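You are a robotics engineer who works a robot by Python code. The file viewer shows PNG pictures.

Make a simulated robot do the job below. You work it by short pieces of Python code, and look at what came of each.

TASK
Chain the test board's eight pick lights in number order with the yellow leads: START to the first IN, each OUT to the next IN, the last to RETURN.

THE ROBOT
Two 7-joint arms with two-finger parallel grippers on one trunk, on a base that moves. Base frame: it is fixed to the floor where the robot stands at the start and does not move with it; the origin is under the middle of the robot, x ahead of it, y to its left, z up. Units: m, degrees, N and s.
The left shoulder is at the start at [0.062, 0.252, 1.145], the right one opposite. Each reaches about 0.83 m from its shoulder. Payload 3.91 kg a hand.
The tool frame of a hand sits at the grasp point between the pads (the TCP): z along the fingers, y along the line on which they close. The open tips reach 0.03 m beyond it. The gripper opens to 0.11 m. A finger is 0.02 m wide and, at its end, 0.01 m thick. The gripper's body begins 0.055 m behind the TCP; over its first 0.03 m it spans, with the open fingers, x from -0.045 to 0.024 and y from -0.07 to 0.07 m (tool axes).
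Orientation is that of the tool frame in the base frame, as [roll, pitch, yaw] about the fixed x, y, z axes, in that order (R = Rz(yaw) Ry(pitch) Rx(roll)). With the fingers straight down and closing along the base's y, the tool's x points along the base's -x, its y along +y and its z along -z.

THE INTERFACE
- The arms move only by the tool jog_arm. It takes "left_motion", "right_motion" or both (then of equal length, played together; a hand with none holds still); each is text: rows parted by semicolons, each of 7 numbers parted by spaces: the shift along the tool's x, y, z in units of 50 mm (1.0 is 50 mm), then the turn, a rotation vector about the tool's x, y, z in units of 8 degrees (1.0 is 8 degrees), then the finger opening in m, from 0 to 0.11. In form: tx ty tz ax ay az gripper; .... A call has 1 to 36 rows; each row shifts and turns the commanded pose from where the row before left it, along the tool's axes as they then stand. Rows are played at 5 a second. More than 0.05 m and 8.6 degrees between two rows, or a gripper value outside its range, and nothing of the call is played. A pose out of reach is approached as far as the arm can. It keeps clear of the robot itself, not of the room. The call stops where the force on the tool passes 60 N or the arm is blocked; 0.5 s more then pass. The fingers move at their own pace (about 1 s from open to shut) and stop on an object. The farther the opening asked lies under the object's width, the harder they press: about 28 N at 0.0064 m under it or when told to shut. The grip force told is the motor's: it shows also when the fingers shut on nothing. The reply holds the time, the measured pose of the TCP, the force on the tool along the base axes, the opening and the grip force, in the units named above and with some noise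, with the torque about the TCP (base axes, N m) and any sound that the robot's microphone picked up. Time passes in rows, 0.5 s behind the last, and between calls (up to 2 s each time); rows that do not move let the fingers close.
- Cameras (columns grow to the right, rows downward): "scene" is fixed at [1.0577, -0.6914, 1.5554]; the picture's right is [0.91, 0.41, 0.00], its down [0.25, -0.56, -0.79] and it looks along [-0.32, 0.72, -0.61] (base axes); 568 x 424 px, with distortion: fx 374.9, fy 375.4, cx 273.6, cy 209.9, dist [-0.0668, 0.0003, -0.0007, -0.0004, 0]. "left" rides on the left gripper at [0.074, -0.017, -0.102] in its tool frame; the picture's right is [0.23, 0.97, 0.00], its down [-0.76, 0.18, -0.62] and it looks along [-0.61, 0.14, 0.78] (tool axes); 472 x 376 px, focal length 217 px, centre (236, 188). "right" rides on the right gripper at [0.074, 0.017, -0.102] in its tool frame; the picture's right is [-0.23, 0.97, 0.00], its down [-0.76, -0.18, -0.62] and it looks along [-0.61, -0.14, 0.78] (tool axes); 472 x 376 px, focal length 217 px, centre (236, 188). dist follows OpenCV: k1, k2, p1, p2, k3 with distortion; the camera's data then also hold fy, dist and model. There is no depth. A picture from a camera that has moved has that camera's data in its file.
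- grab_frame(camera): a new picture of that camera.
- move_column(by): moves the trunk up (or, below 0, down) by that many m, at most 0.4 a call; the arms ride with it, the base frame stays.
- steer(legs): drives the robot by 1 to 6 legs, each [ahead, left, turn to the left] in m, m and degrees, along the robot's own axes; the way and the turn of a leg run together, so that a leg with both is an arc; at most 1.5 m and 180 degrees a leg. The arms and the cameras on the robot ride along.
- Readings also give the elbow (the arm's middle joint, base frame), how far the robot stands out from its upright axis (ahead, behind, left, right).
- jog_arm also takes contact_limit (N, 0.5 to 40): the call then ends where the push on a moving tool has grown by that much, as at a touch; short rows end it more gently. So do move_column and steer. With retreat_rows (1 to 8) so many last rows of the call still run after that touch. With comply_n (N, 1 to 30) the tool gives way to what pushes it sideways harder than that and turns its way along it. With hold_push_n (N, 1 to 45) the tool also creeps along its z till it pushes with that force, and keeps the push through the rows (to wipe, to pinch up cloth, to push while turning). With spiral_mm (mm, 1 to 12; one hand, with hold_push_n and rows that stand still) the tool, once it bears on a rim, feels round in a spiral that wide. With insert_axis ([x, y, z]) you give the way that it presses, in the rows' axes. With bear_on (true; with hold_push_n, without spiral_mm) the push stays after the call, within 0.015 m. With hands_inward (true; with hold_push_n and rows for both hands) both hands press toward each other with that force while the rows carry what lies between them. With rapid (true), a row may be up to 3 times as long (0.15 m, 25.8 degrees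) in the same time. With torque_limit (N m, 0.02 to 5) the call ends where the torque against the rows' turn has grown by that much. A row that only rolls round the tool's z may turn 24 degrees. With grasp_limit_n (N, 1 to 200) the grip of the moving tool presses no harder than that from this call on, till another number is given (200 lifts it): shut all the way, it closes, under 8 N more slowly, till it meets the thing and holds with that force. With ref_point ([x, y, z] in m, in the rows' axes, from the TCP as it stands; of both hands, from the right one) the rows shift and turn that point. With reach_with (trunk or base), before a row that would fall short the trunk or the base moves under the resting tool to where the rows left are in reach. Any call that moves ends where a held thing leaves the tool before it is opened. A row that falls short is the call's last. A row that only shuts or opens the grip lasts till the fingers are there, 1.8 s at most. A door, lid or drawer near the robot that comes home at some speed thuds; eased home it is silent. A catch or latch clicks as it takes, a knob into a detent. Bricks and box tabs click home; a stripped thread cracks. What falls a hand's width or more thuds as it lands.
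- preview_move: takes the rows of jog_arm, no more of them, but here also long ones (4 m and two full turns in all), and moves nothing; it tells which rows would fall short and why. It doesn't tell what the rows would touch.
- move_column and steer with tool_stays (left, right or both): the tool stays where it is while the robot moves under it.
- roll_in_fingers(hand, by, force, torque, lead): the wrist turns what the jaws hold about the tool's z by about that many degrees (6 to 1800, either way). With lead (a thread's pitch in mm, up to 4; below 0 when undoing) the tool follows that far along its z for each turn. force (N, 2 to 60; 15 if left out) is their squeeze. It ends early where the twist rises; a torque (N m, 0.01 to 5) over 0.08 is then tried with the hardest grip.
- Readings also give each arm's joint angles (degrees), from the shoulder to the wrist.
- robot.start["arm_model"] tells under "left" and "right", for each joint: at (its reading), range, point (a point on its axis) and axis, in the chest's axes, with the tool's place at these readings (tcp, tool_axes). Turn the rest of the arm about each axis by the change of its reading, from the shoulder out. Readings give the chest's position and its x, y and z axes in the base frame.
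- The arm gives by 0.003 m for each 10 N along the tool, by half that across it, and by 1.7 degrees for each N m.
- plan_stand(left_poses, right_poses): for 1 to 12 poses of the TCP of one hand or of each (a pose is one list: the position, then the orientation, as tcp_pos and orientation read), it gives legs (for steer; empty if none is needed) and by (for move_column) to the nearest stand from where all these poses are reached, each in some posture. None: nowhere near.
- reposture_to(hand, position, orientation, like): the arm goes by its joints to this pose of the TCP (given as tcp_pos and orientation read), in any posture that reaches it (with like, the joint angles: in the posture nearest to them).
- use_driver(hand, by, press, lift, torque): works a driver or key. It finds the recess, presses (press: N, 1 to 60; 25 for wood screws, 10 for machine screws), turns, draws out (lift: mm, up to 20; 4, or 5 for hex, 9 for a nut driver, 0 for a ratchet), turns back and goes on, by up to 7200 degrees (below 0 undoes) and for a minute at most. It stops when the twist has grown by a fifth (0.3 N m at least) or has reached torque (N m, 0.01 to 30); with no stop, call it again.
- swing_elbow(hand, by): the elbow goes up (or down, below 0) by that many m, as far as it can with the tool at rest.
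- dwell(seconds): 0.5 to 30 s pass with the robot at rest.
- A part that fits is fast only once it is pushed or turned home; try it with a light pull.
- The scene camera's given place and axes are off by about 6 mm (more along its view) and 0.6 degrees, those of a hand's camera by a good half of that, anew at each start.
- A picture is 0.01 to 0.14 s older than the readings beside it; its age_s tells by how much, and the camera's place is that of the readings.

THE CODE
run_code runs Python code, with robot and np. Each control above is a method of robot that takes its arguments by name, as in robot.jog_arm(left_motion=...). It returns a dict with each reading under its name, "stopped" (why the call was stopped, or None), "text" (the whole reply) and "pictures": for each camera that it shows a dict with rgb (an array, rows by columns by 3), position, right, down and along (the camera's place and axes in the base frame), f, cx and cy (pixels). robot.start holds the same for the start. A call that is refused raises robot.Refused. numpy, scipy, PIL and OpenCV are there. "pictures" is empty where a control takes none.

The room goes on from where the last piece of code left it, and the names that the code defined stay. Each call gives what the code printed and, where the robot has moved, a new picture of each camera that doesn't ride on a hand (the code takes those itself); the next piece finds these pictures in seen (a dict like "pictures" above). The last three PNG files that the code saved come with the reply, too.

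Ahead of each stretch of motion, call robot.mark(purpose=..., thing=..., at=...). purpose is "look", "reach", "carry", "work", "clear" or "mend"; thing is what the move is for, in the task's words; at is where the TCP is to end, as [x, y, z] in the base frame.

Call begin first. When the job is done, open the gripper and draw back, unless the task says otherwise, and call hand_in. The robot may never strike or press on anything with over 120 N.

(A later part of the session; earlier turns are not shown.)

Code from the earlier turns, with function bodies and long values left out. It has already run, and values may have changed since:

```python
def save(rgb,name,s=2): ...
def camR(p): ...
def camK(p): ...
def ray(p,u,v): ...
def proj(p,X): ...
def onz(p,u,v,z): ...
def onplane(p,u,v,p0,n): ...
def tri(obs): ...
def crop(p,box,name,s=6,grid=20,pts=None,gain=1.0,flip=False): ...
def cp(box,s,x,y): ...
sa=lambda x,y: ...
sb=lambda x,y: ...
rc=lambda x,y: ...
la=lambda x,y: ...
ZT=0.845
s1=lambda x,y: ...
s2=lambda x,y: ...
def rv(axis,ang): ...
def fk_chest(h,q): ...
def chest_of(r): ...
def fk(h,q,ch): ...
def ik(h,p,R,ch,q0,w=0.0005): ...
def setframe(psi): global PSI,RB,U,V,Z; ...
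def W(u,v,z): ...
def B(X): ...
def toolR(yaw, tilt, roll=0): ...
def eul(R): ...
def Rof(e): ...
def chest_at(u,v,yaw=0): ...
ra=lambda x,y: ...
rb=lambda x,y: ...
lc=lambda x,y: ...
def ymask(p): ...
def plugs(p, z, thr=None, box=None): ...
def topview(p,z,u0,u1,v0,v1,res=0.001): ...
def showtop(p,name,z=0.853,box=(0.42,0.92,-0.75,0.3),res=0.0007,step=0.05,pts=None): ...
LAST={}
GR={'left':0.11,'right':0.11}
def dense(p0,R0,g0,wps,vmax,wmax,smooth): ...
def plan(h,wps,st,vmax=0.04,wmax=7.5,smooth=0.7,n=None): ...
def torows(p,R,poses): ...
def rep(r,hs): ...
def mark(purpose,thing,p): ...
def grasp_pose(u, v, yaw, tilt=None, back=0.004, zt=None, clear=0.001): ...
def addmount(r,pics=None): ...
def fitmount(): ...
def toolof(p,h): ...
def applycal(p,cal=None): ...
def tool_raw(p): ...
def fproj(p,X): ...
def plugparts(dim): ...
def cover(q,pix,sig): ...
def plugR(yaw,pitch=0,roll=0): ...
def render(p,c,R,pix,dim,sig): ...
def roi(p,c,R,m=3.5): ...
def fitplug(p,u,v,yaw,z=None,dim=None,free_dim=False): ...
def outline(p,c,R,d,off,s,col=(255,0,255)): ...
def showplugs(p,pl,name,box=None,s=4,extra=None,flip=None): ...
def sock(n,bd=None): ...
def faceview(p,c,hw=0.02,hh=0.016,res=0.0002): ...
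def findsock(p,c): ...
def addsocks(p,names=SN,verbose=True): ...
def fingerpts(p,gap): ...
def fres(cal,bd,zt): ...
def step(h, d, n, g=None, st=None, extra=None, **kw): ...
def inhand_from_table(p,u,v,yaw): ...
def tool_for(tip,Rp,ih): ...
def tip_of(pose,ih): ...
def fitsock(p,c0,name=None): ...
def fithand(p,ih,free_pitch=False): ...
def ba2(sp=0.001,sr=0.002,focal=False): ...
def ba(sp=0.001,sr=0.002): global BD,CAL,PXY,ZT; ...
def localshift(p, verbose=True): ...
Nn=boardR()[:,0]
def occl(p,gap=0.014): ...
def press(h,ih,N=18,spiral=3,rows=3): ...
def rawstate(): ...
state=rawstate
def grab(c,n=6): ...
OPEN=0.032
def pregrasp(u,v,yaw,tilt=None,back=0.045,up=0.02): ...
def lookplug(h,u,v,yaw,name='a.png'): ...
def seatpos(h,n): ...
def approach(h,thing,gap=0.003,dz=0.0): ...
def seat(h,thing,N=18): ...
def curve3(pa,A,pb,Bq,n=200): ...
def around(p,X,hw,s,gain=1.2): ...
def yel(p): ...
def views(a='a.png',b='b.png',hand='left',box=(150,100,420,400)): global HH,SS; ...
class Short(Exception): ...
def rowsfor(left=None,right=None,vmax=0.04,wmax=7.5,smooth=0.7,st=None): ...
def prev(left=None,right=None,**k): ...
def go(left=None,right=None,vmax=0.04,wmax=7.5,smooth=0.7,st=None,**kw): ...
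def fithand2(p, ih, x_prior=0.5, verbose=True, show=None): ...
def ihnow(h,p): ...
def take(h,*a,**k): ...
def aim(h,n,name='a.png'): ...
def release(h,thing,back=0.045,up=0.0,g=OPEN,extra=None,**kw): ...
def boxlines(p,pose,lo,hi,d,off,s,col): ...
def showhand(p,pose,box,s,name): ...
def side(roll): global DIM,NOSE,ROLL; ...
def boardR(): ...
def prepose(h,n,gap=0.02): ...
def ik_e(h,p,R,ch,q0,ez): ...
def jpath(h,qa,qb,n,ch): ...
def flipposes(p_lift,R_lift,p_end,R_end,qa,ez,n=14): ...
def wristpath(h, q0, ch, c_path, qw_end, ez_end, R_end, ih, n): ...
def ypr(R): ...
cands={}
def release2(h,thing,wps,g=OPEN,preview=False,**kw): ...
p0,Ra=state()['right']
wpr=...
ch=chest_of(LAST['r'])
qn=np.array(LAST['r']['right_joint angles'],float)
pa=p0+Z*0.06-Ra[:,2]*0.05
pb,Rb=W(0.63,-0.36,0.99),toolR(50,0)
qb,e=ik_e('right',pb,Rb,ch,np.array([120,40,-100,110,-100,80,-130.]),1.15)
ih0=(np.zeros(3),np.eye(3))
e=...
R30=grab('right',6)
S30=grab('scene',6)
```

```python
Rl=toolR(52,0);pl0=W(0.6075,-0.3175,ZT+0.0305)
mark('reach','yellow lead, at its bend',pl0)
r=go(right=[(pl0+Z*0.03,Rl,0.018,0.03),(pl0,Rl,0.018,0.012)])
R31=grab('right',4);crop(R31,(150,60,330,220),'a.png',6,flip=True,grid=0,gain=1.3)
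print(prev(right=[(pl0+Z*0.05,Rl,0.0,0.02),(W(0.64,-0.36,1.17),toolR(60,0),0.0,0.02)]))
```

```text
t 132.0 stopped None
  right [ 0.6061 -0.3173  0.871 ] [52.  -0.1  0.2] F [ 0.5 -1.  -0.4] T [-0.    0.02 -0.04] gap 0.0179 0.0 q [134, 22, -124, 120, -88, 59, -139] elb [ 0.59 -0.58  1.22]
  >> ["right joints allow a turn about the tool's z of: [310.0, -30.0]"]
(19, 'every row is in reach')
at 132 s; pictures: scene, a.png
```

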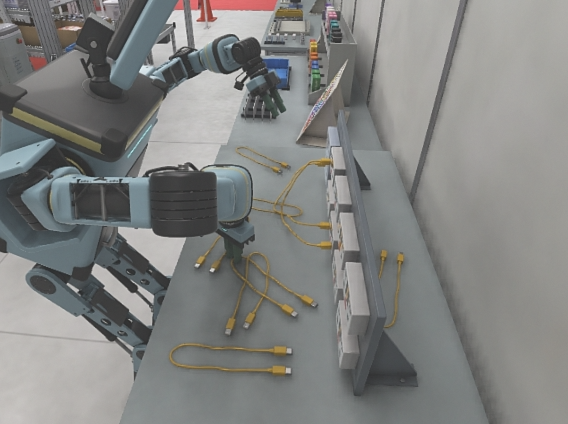

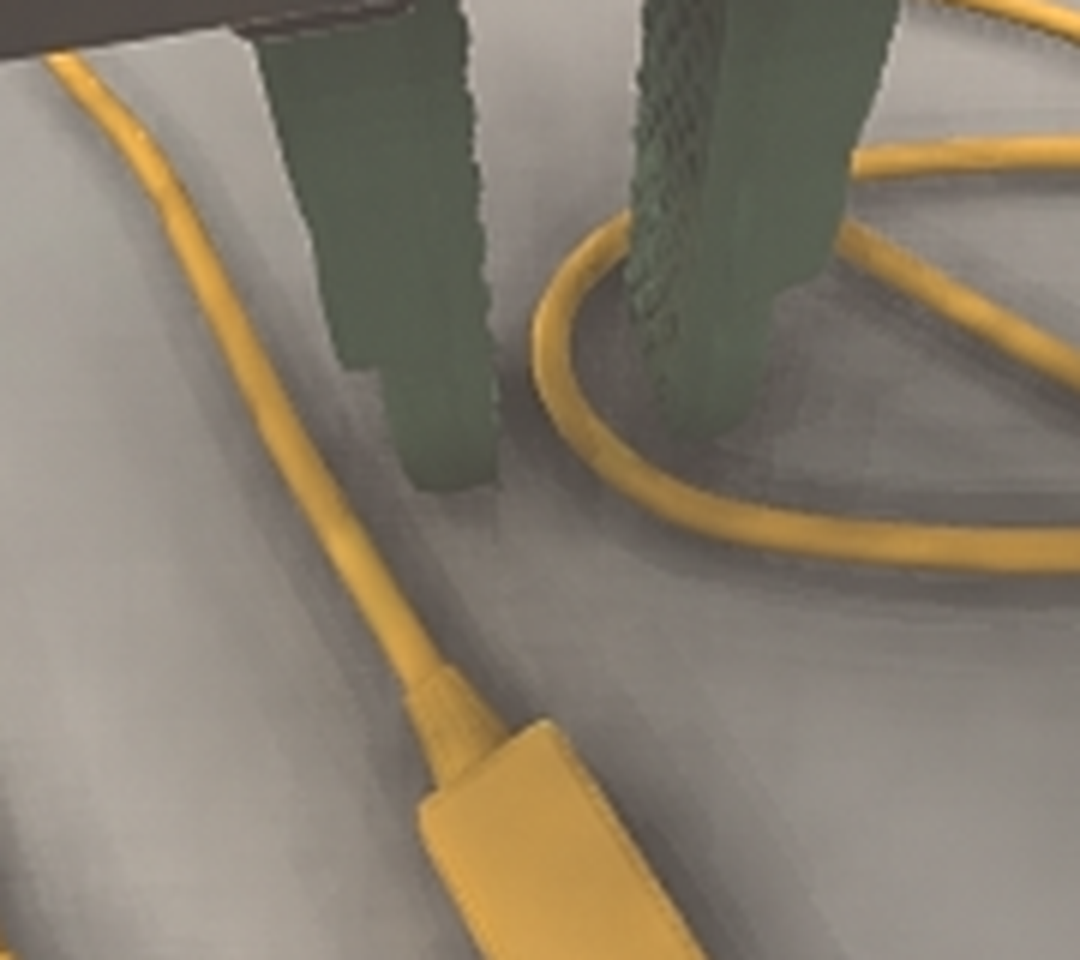

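```python
mark('work','yellow lead, lifted out of the tangle',W(0.64,-0.36,1.17))
r=step('right',np.zeros(3),1,g=0.0)
r=go(right=[(pl0+Z*0.05,Rl,0.0,0.02),(W(0.64,-0.36,1.17),toolR(60,0),0.0,0.02)])
SS=grab('scene',1);crop(SS,(170,110,350,350),'b.png',5,gain=1.2)
R32=grab('right',1);crop(R32,(0,0,472,260),'a.png',3,flip=True,grid=0)
```

```text
t 132.6 stopped None
  right [ 0.606  -0.3173  0.8709] [52.  -0.1  0.2] F [ 1.1 -0.4  0.7] T [ 0.01 -0.    0.01] gap 0.0034 28.0 q [133, 22, -124, 120, -88, 59, -139] elb [ 0.59 -0.58  1.22]
  >> ["right joints allow a turn about the tool's z of: [310.0, -30.0]"]
t 136.7 stopped None
  right [ 0.6396 -0.3611  1.1697] [59.8 -0.2 -0. ] F [-0.2  0.2 -0.5] T [ 0.    0.01 -0.03] gap 0.0034 28.1 q [149, 34, -93, 106, -59, 98, -166] elb [ 0.53 -0.64  1.3 ]
  >> ["right joints allow a turn about the tool's z of: [350.0, -10.0]"]
at 137 s; pictures: scene, b.png, a.png
```

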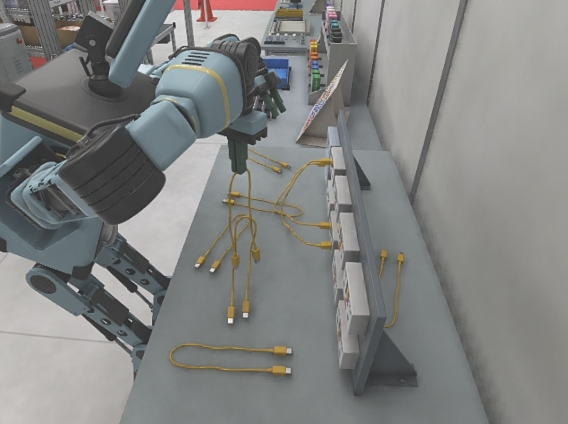

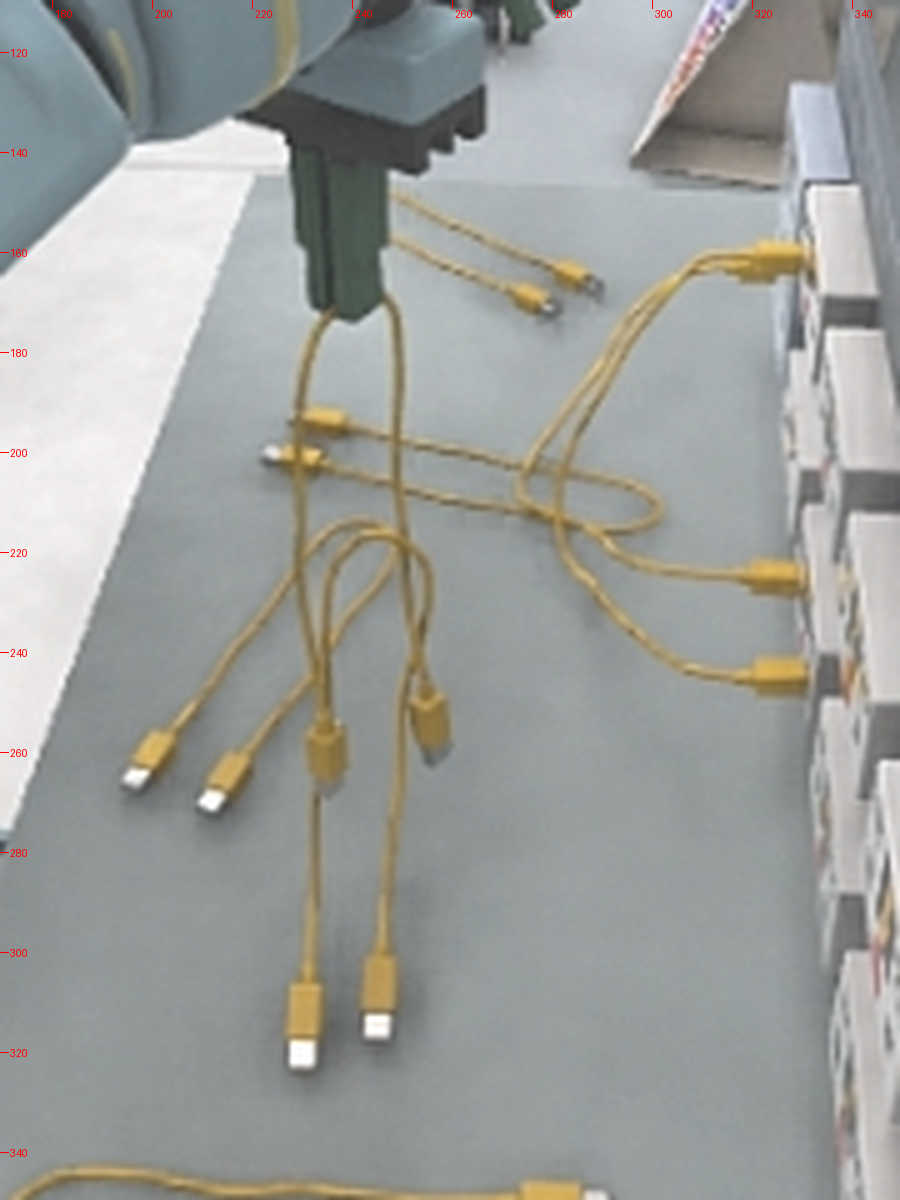

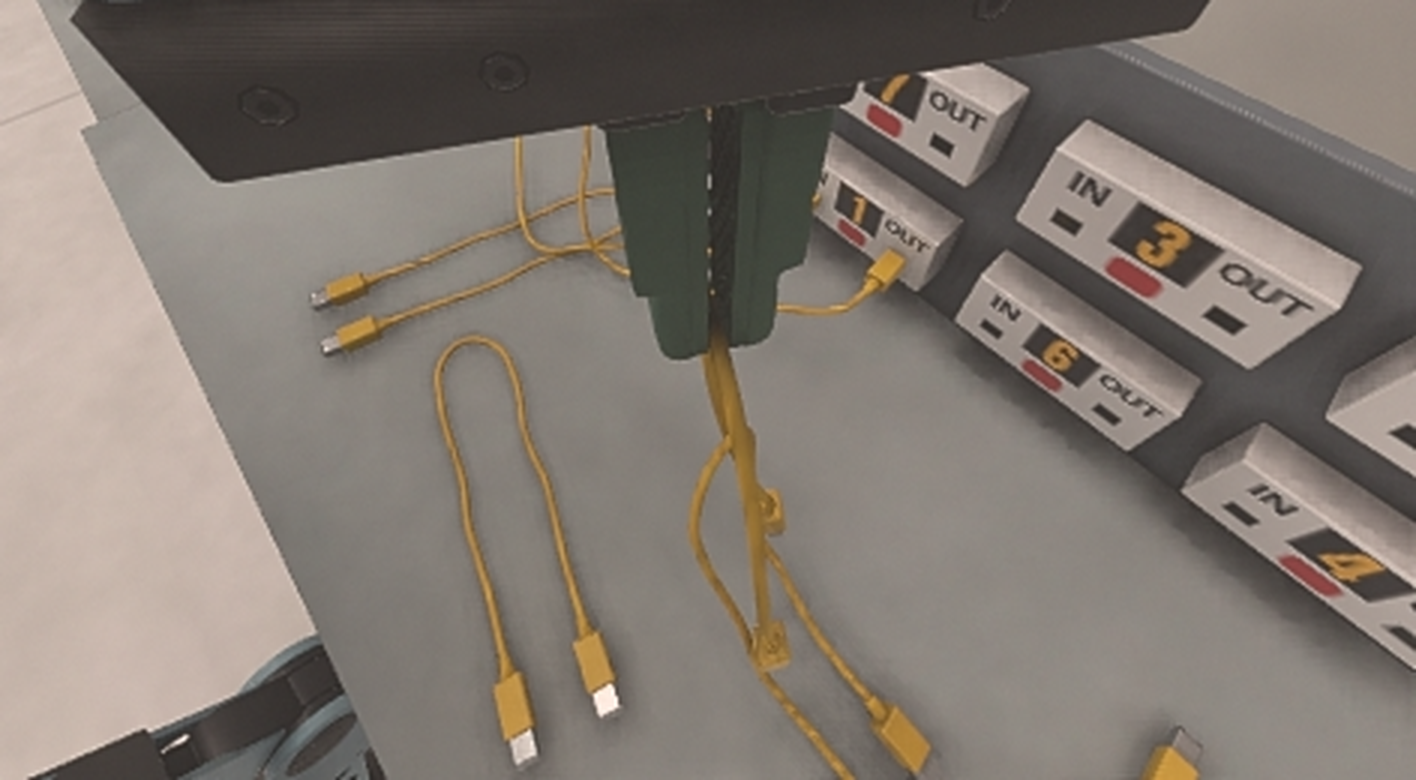

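```python
SS=grab('scene',4);crop(SS,(215,200,275,280),'b.png',14,gain=1.4,grid=10)
R32=grab('right',4);crop(R32,(195,10,265,140),'a.png',9,flip=True,grid=0,gain=1.5)
HH=grab('left',4);crop(HH,(0,20,120,200),'c.png',6,flip=True,grid=0)
```

```text
at 137 s; pictures: b.png, a.png, c.png
```

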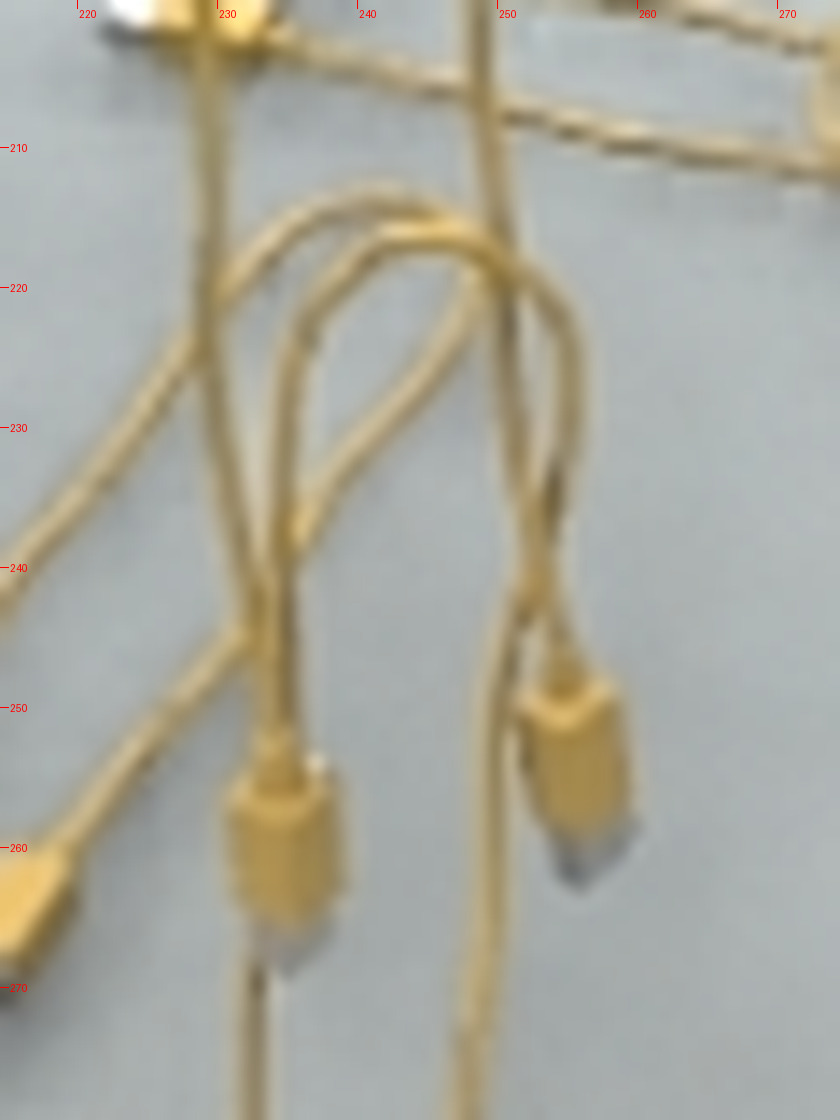

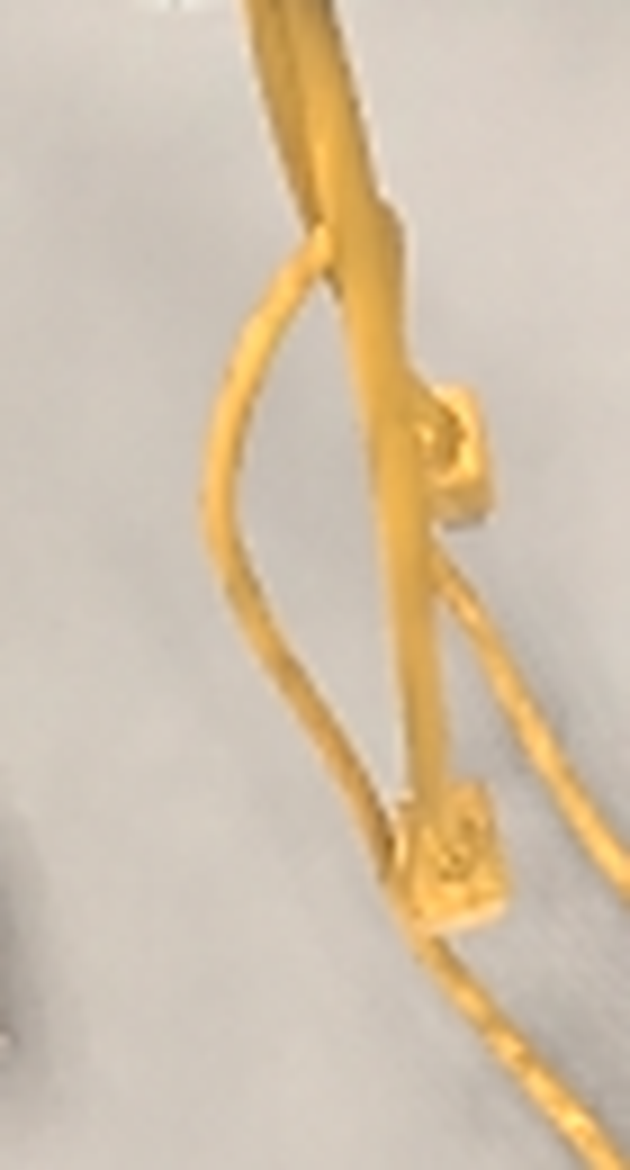

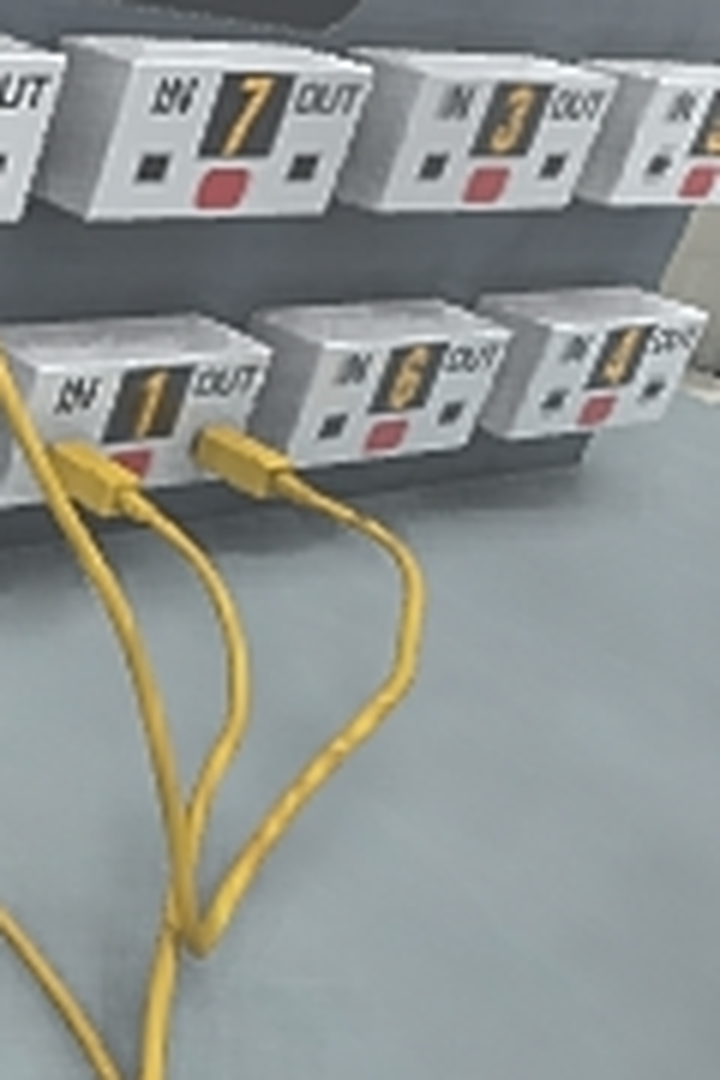

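```python
e1=W(0.635,-0.42,1.245)
mark('work','yellow lead, lifted out of the tangle',e1)
r=go(right=[(e1,toolR(48,8),0.0,0.012)])
SS=grab('scene',1);crop(SS,(170,110,350,350),'b.png',5,gain=1.2)
R32=grab('right',1);crop(R32,(0,0,472,260),'a.png',3,flip=True,grid=0)
```

```text
t 139.5 stopped None
  right [ 0.635  -0.4183  1.2459] [48.3  8.   0.1] F [-0.9 -0.1  0. ] T [0.   0.01 0.02] gap 0.0034 27.4 q [154, 44, -87, 103, -57, 103, -162] elb [ 0.49 -0.69  1.31]
  >> ["right joints allow a turn about the tool's z of: [340.0, -10.0]"]
at 141 s; pictures: scene, b.png, a.png
```

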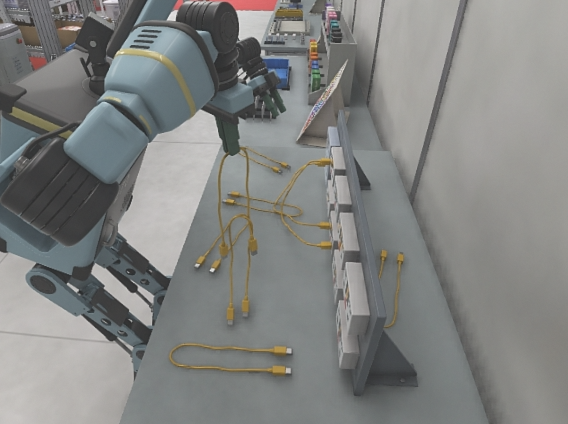

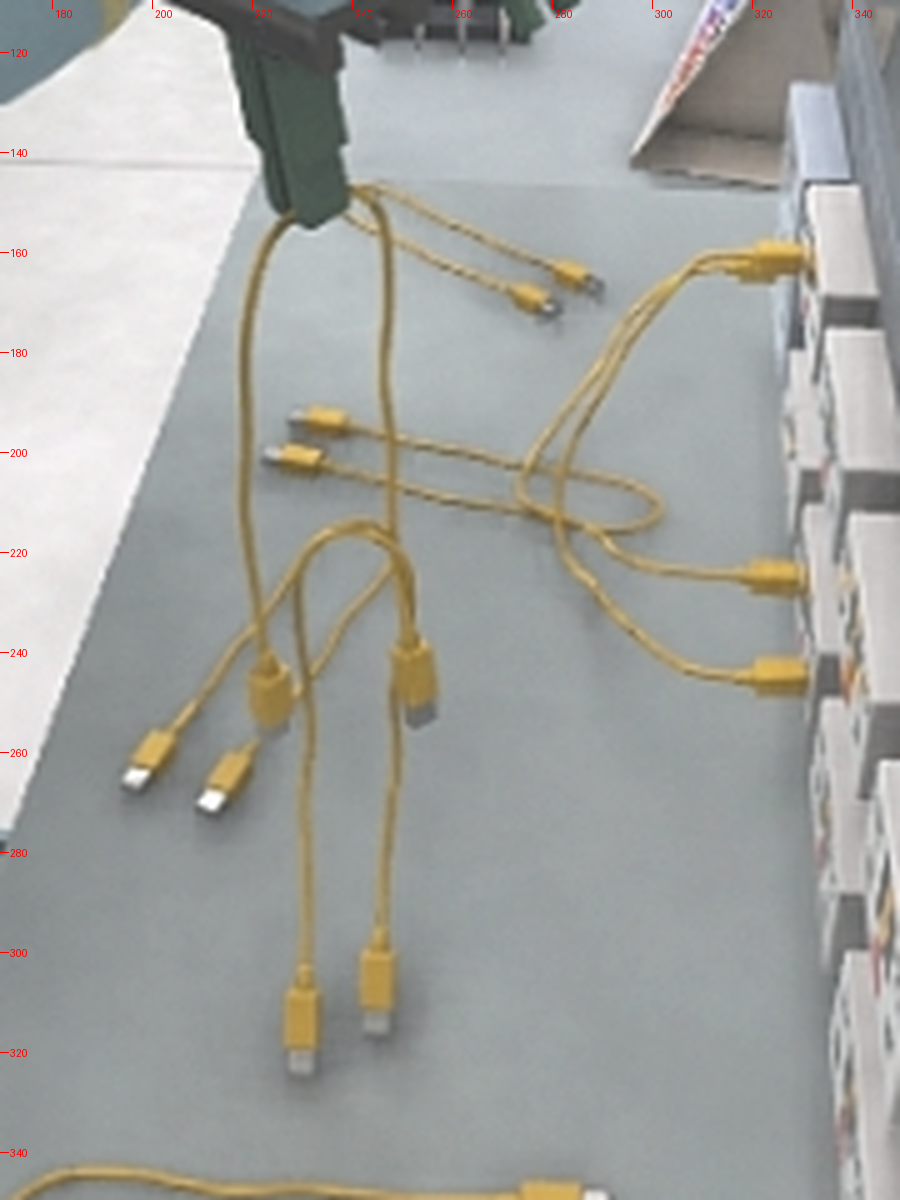

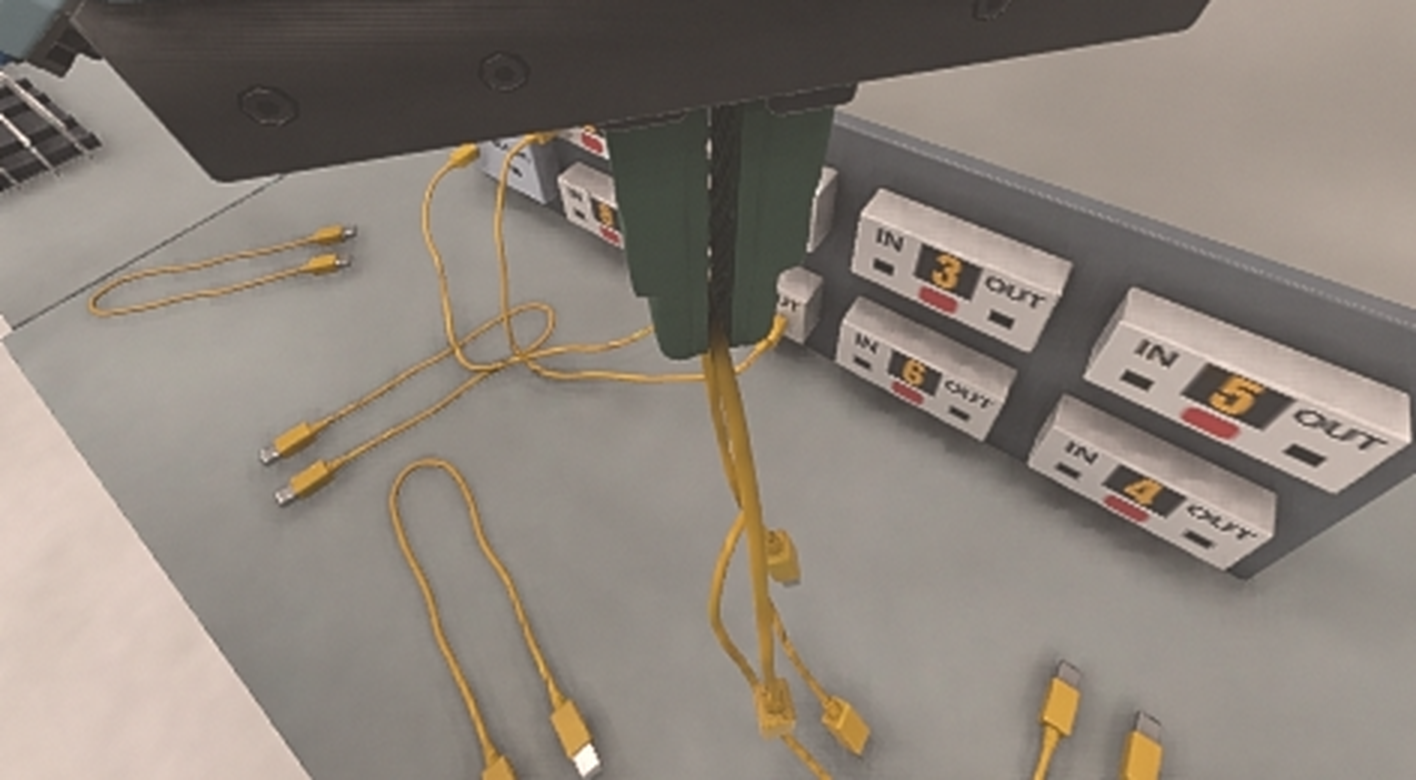

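```python
SS=grab('scene',5);crop(SS,(210,195,275,270),'b.png',14,gain=1.4,grid=10)
R32=grab('right',5);crop(R32,(175,0,255,110),'a.png',10,grid=10,gain=1.5)
HH=grab('left',4);crop(HH,(0,0,120,200),'c.png',5,flip=True,grid=0)
```

```text
at 148 s; pictures: b.png, a.png, c.png
```

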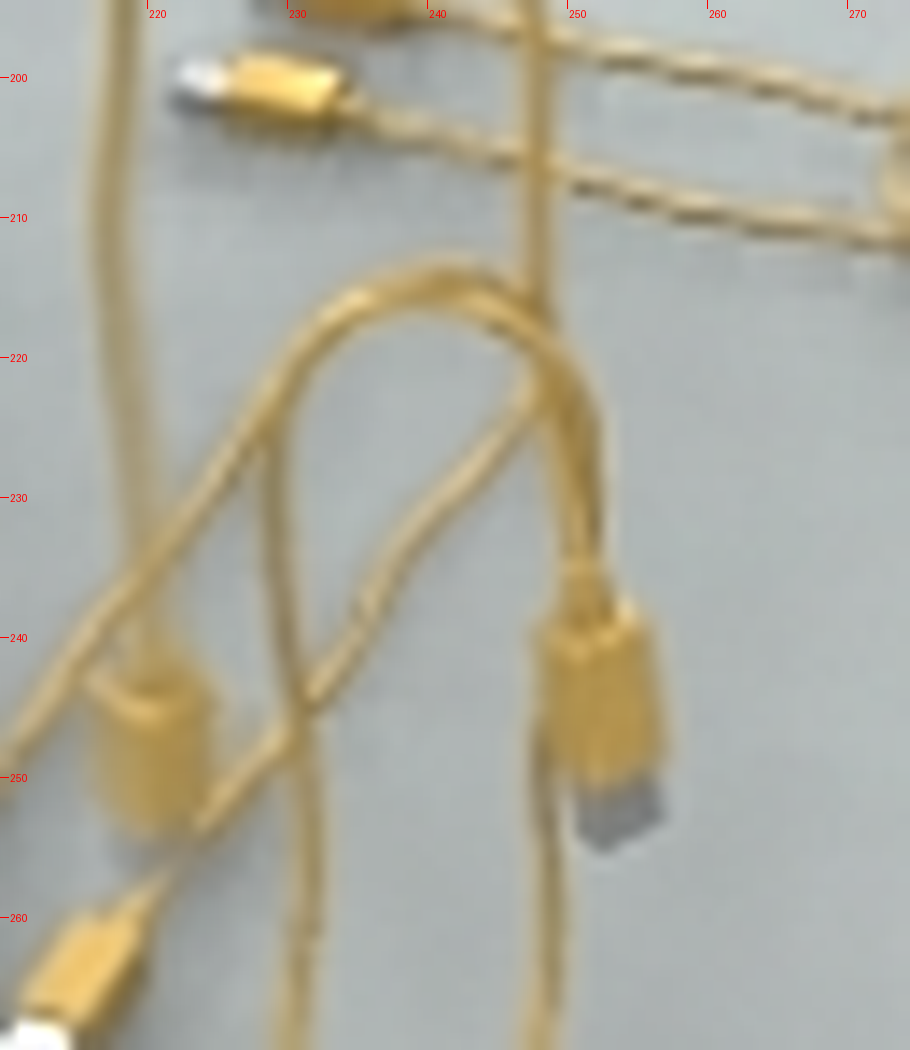

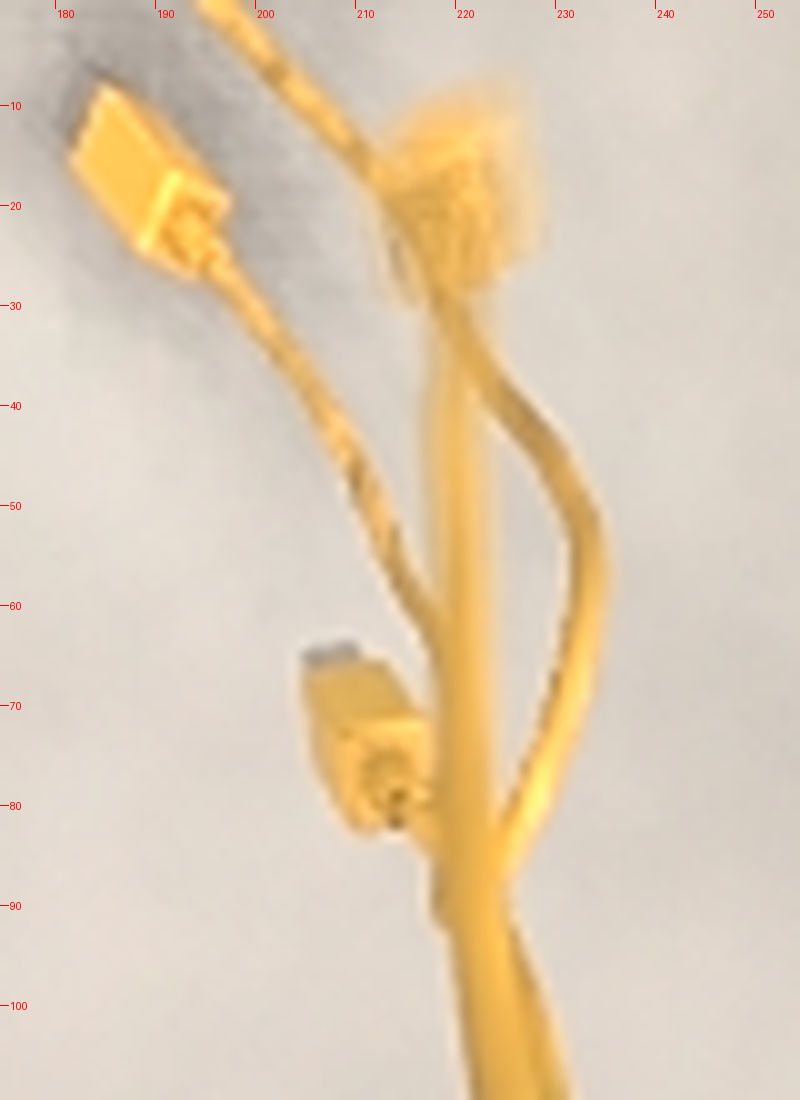

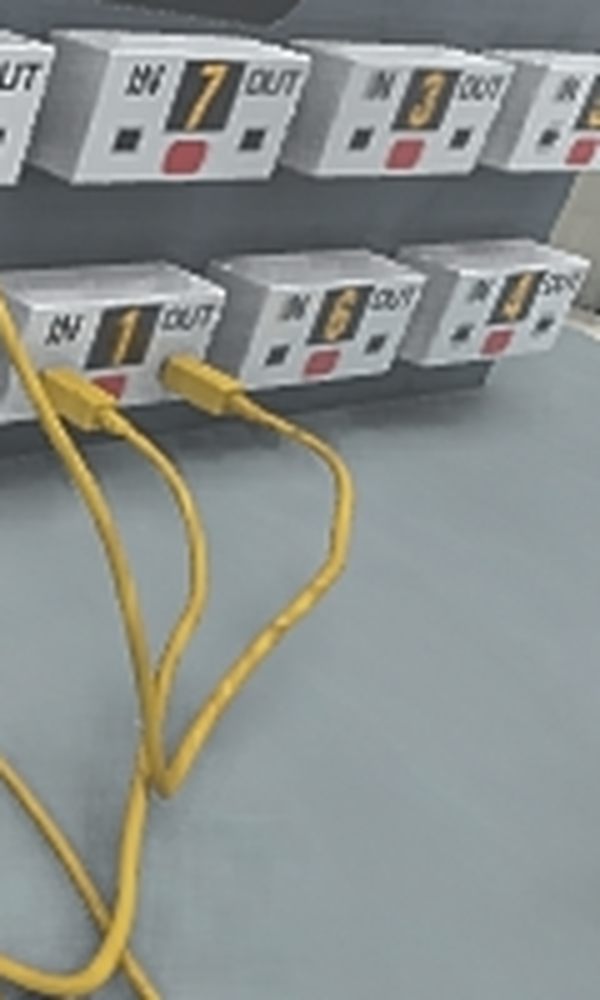

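```python
e1=W(0.58,-0.445,1.255)
mark('work','yellow lead, lifted out of the tangle',e1)
r=go(right=[(e1,toolR(42,12),0.0,0.018)])
SS=grab('scene',1);crop(SS,(160,110,340,350),'b.png',5,gain=1.2)
R32=grab('right',1);crop(R32,(0,0,472,260),'a.png',3,flip=True,grid=0)
```

```text
t 149.7 stopped None
  right [ 0.5796 -0.4446  1.2553] [42.  12.3  0.3] F [-0.5  0.5 -0.2] T [0.   0.   0.03] gap 0.0035 28.0 q [156, 52, -79, 114, -54, 104, -150] elb [ 0.46 -0.73  1.29]
  >> ["right joints allow a turn about the tool's z of: [320.0, -30.0]"]
at 150 s; pictures: scene, b.png, a.png
```

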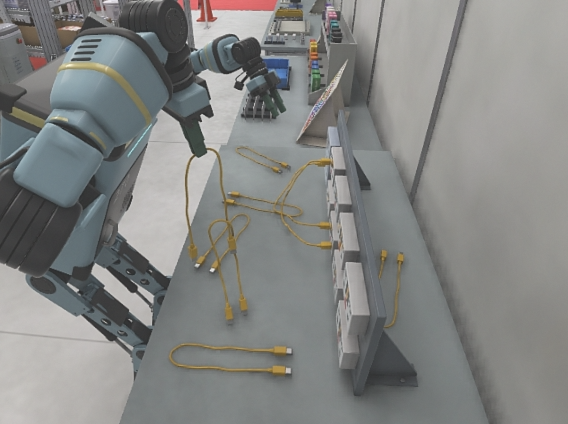

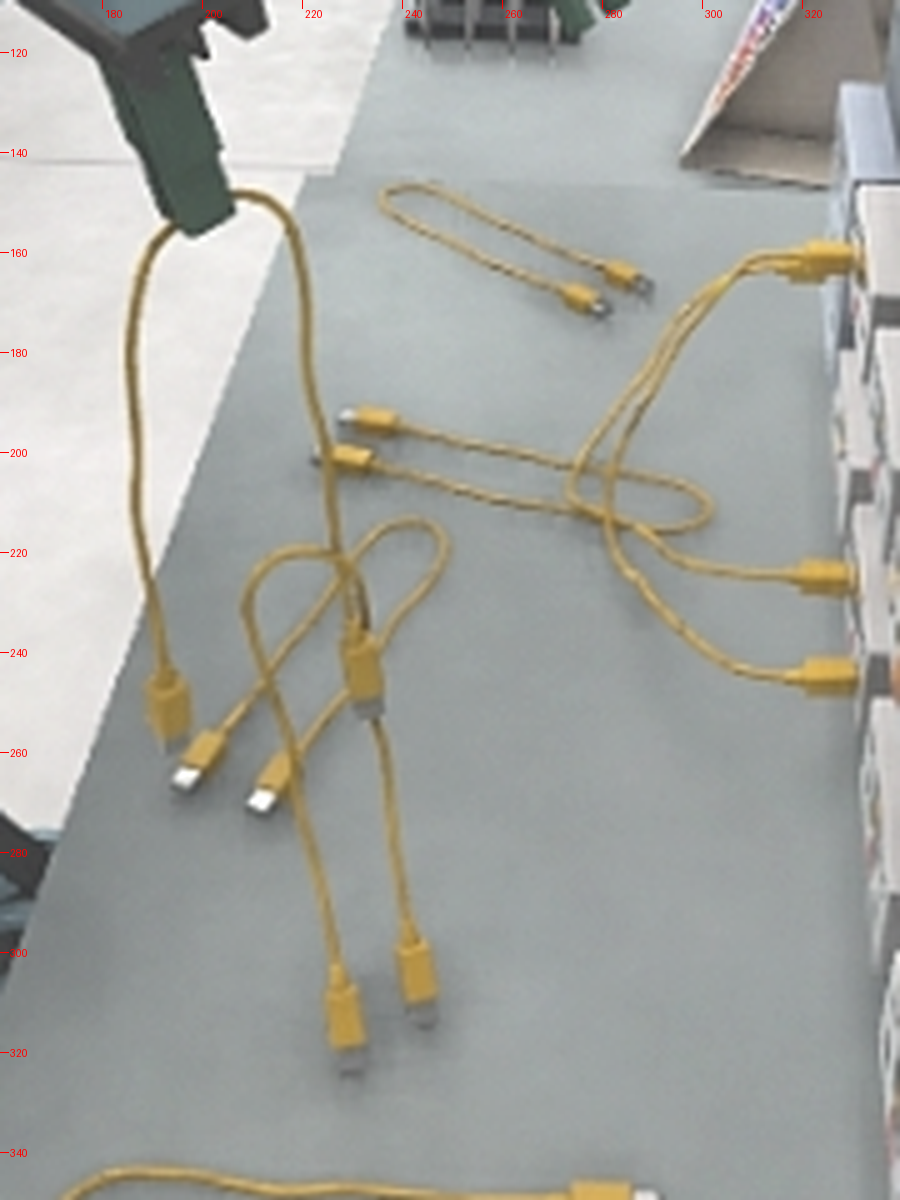

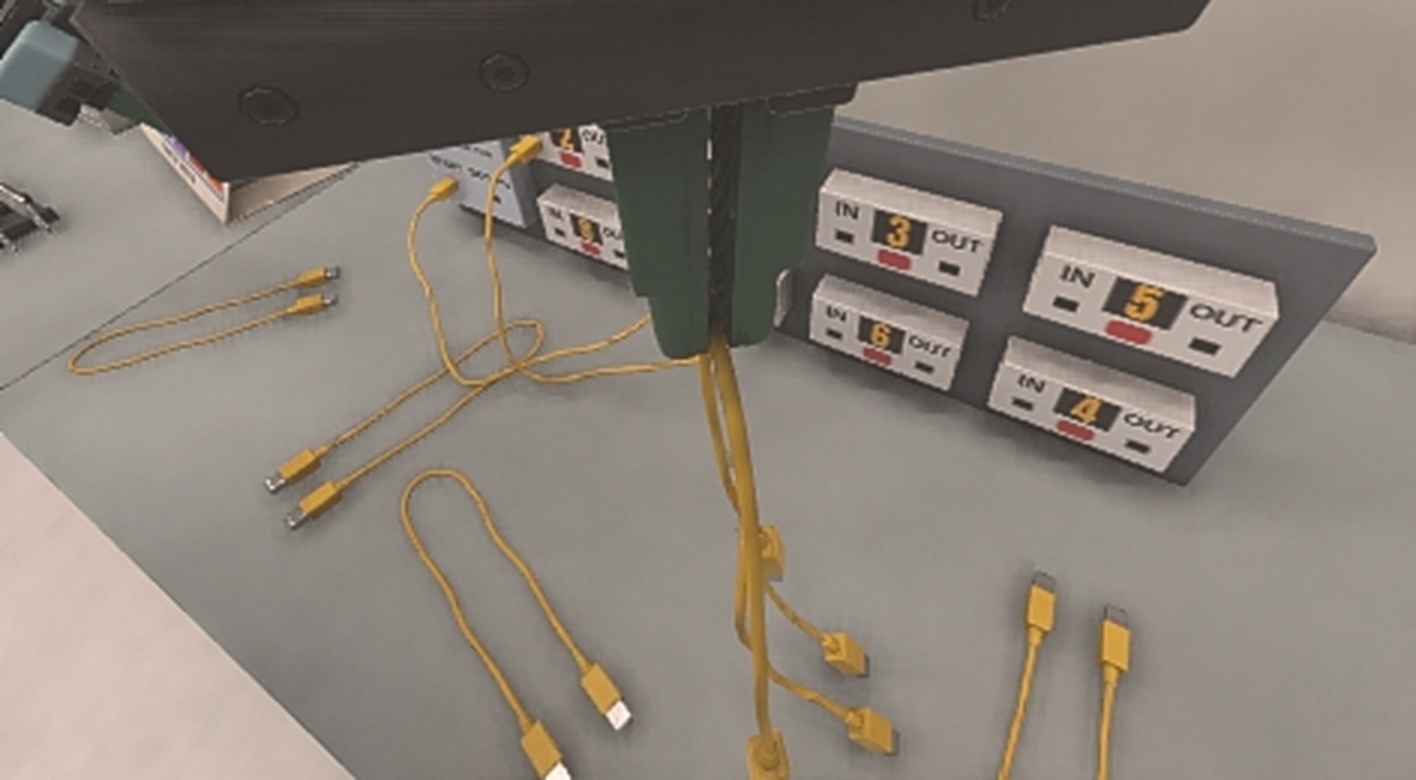

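```python
SS=grab('scene',6);crop(SS,(200,200,255,270),'b.png',15,gain=1.4,grid=10)
R32=grab('right',6);crop(R32,(175,5,245,110),'a.png',10,grid=10,gain=1.5)
```

```text
at 150 s; pictures: b.png, a.png
```

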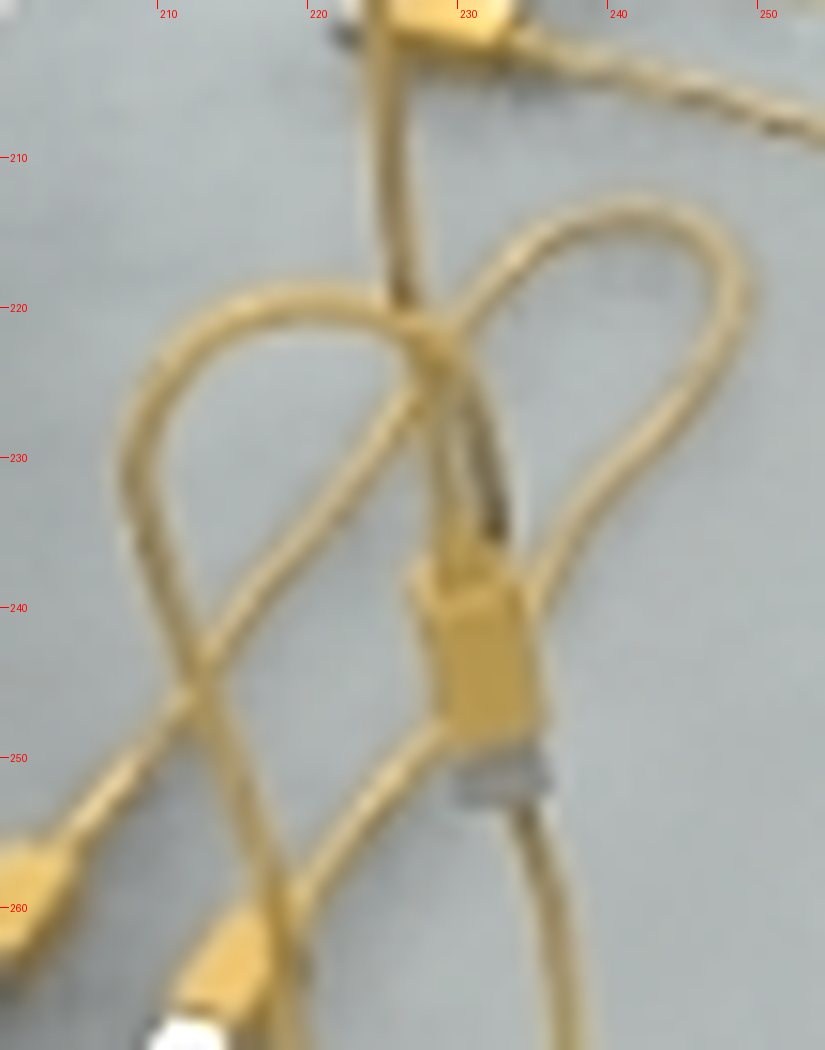

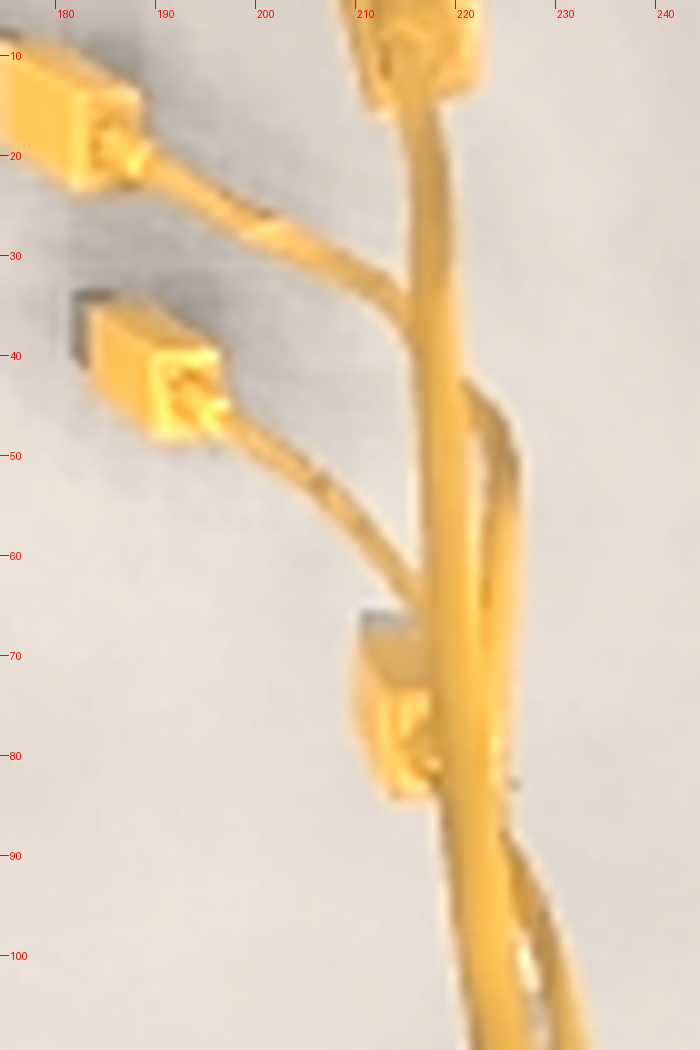

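```python
e1=W(0.65,-0.385,1.32)
mark('work','yellow lead, lifted out of the tangle',e1)
r=go(right=[(e1,toolR(38,22),0.0,0.025)])
SS=grab('scene',1);crop(SS,(160,70,340,350),'b.png',4,gain=1.2)
R32=grab('right',1);crop(R32,(0,0,472,260),'a.png',3,flip=True,grid=0)
```

```text
t 152.0 stopped None
  right [ 0.6498 -0.386   1.3206] [37.7 22.2 -0.5] F [ 1.  -0.9 -0.9] T [ 0.05  0.04 -0.01] gap 0.0036 28.1 q [157, 39, -79, 96, -62, 100, -151] elb [ 0.49 -0.67  1.33]
  >> ["right joints allow a turn about the tool's z of: [320.0, -20.0]"]
at 154 s; pictures: scene, b.png, a.png
```

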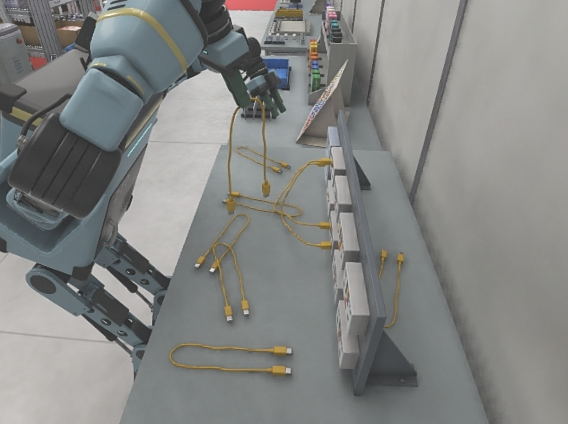

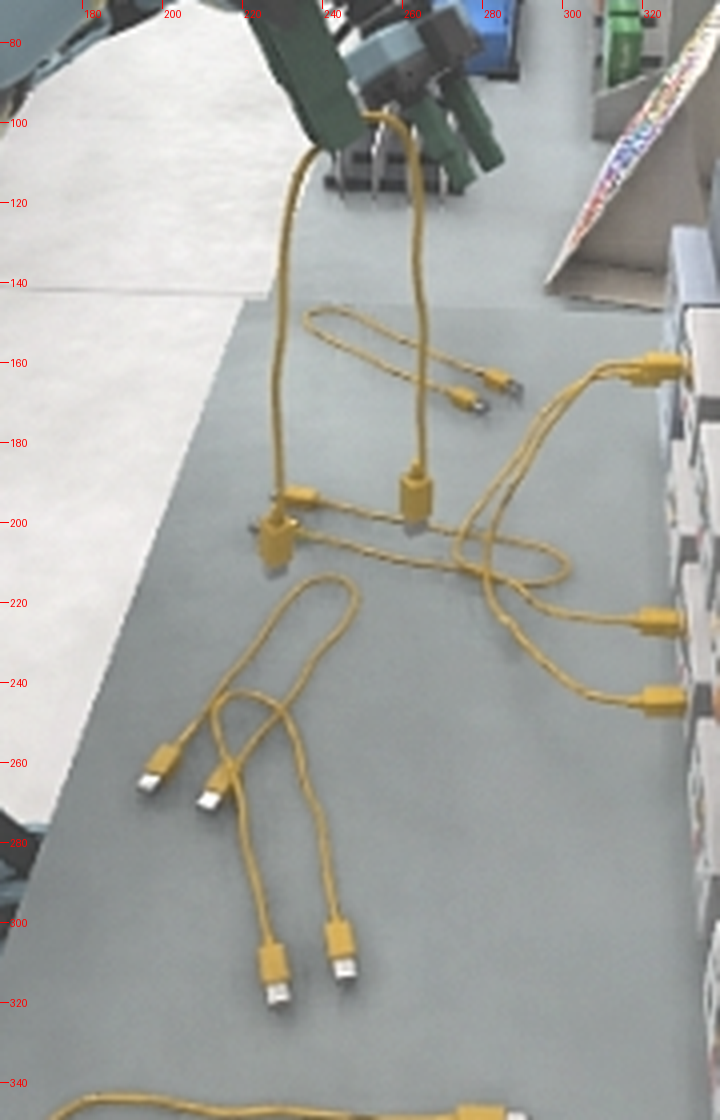

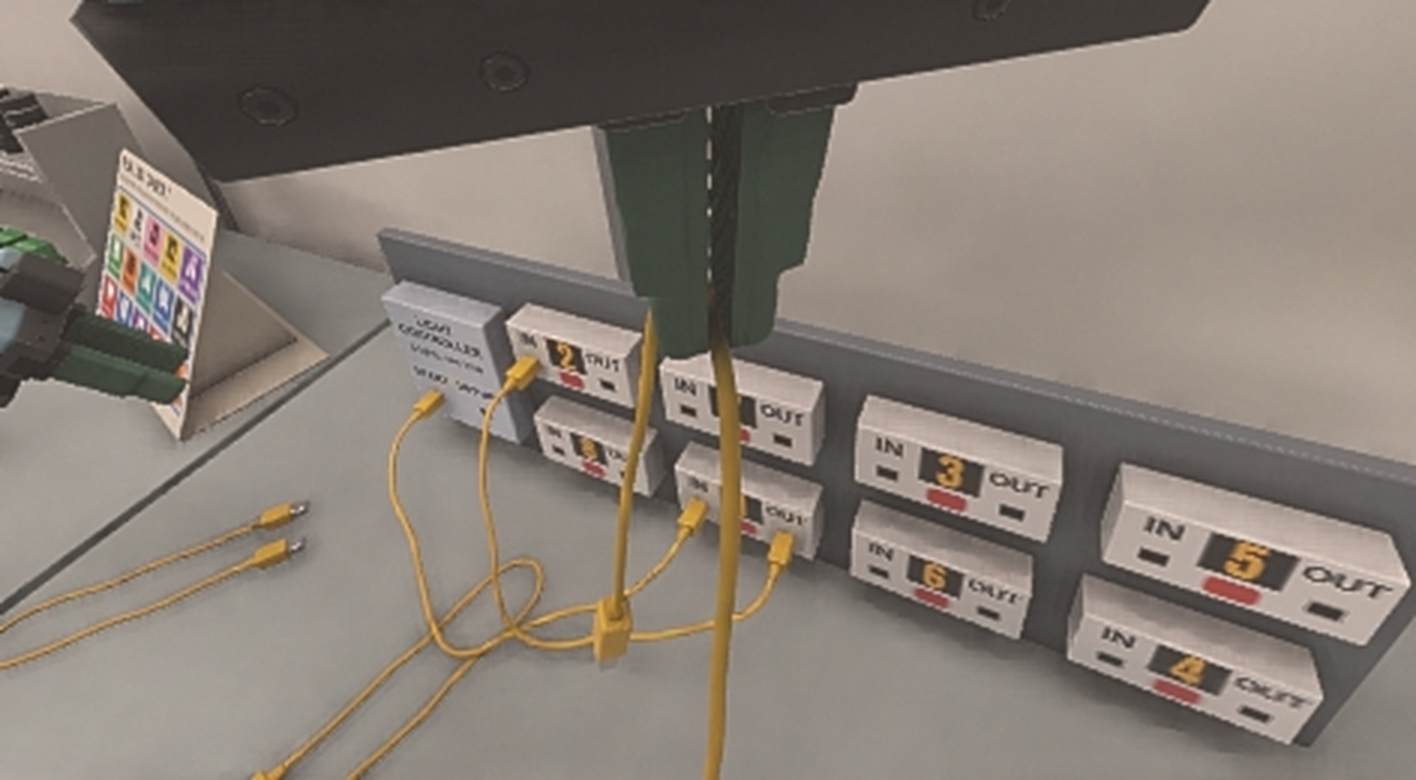

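```python
import inspect
state()
ps=grab('scene',2)
from PIL import Image
Image.fromarray(ps['rgb'].astype('uint8')).resize((1136,848),Image.LANCZOS).save('scene.png')
pl=grab('left',1)
Image.fromarray(pl['rgb'].astype('uint8')[::-1,::-1]).resize((944,752),Image.LANCZOS).save('left.png')
pr=grab('right',1)
Image.fromarray(pr['rgb'].astype('uint8')[::-1,::-1]).resize((944,752),Image.LANCZOS).save('right.png')
```

```text
rawstate ()
at 159 s; pictures: scene.png, left.png, right.png
```

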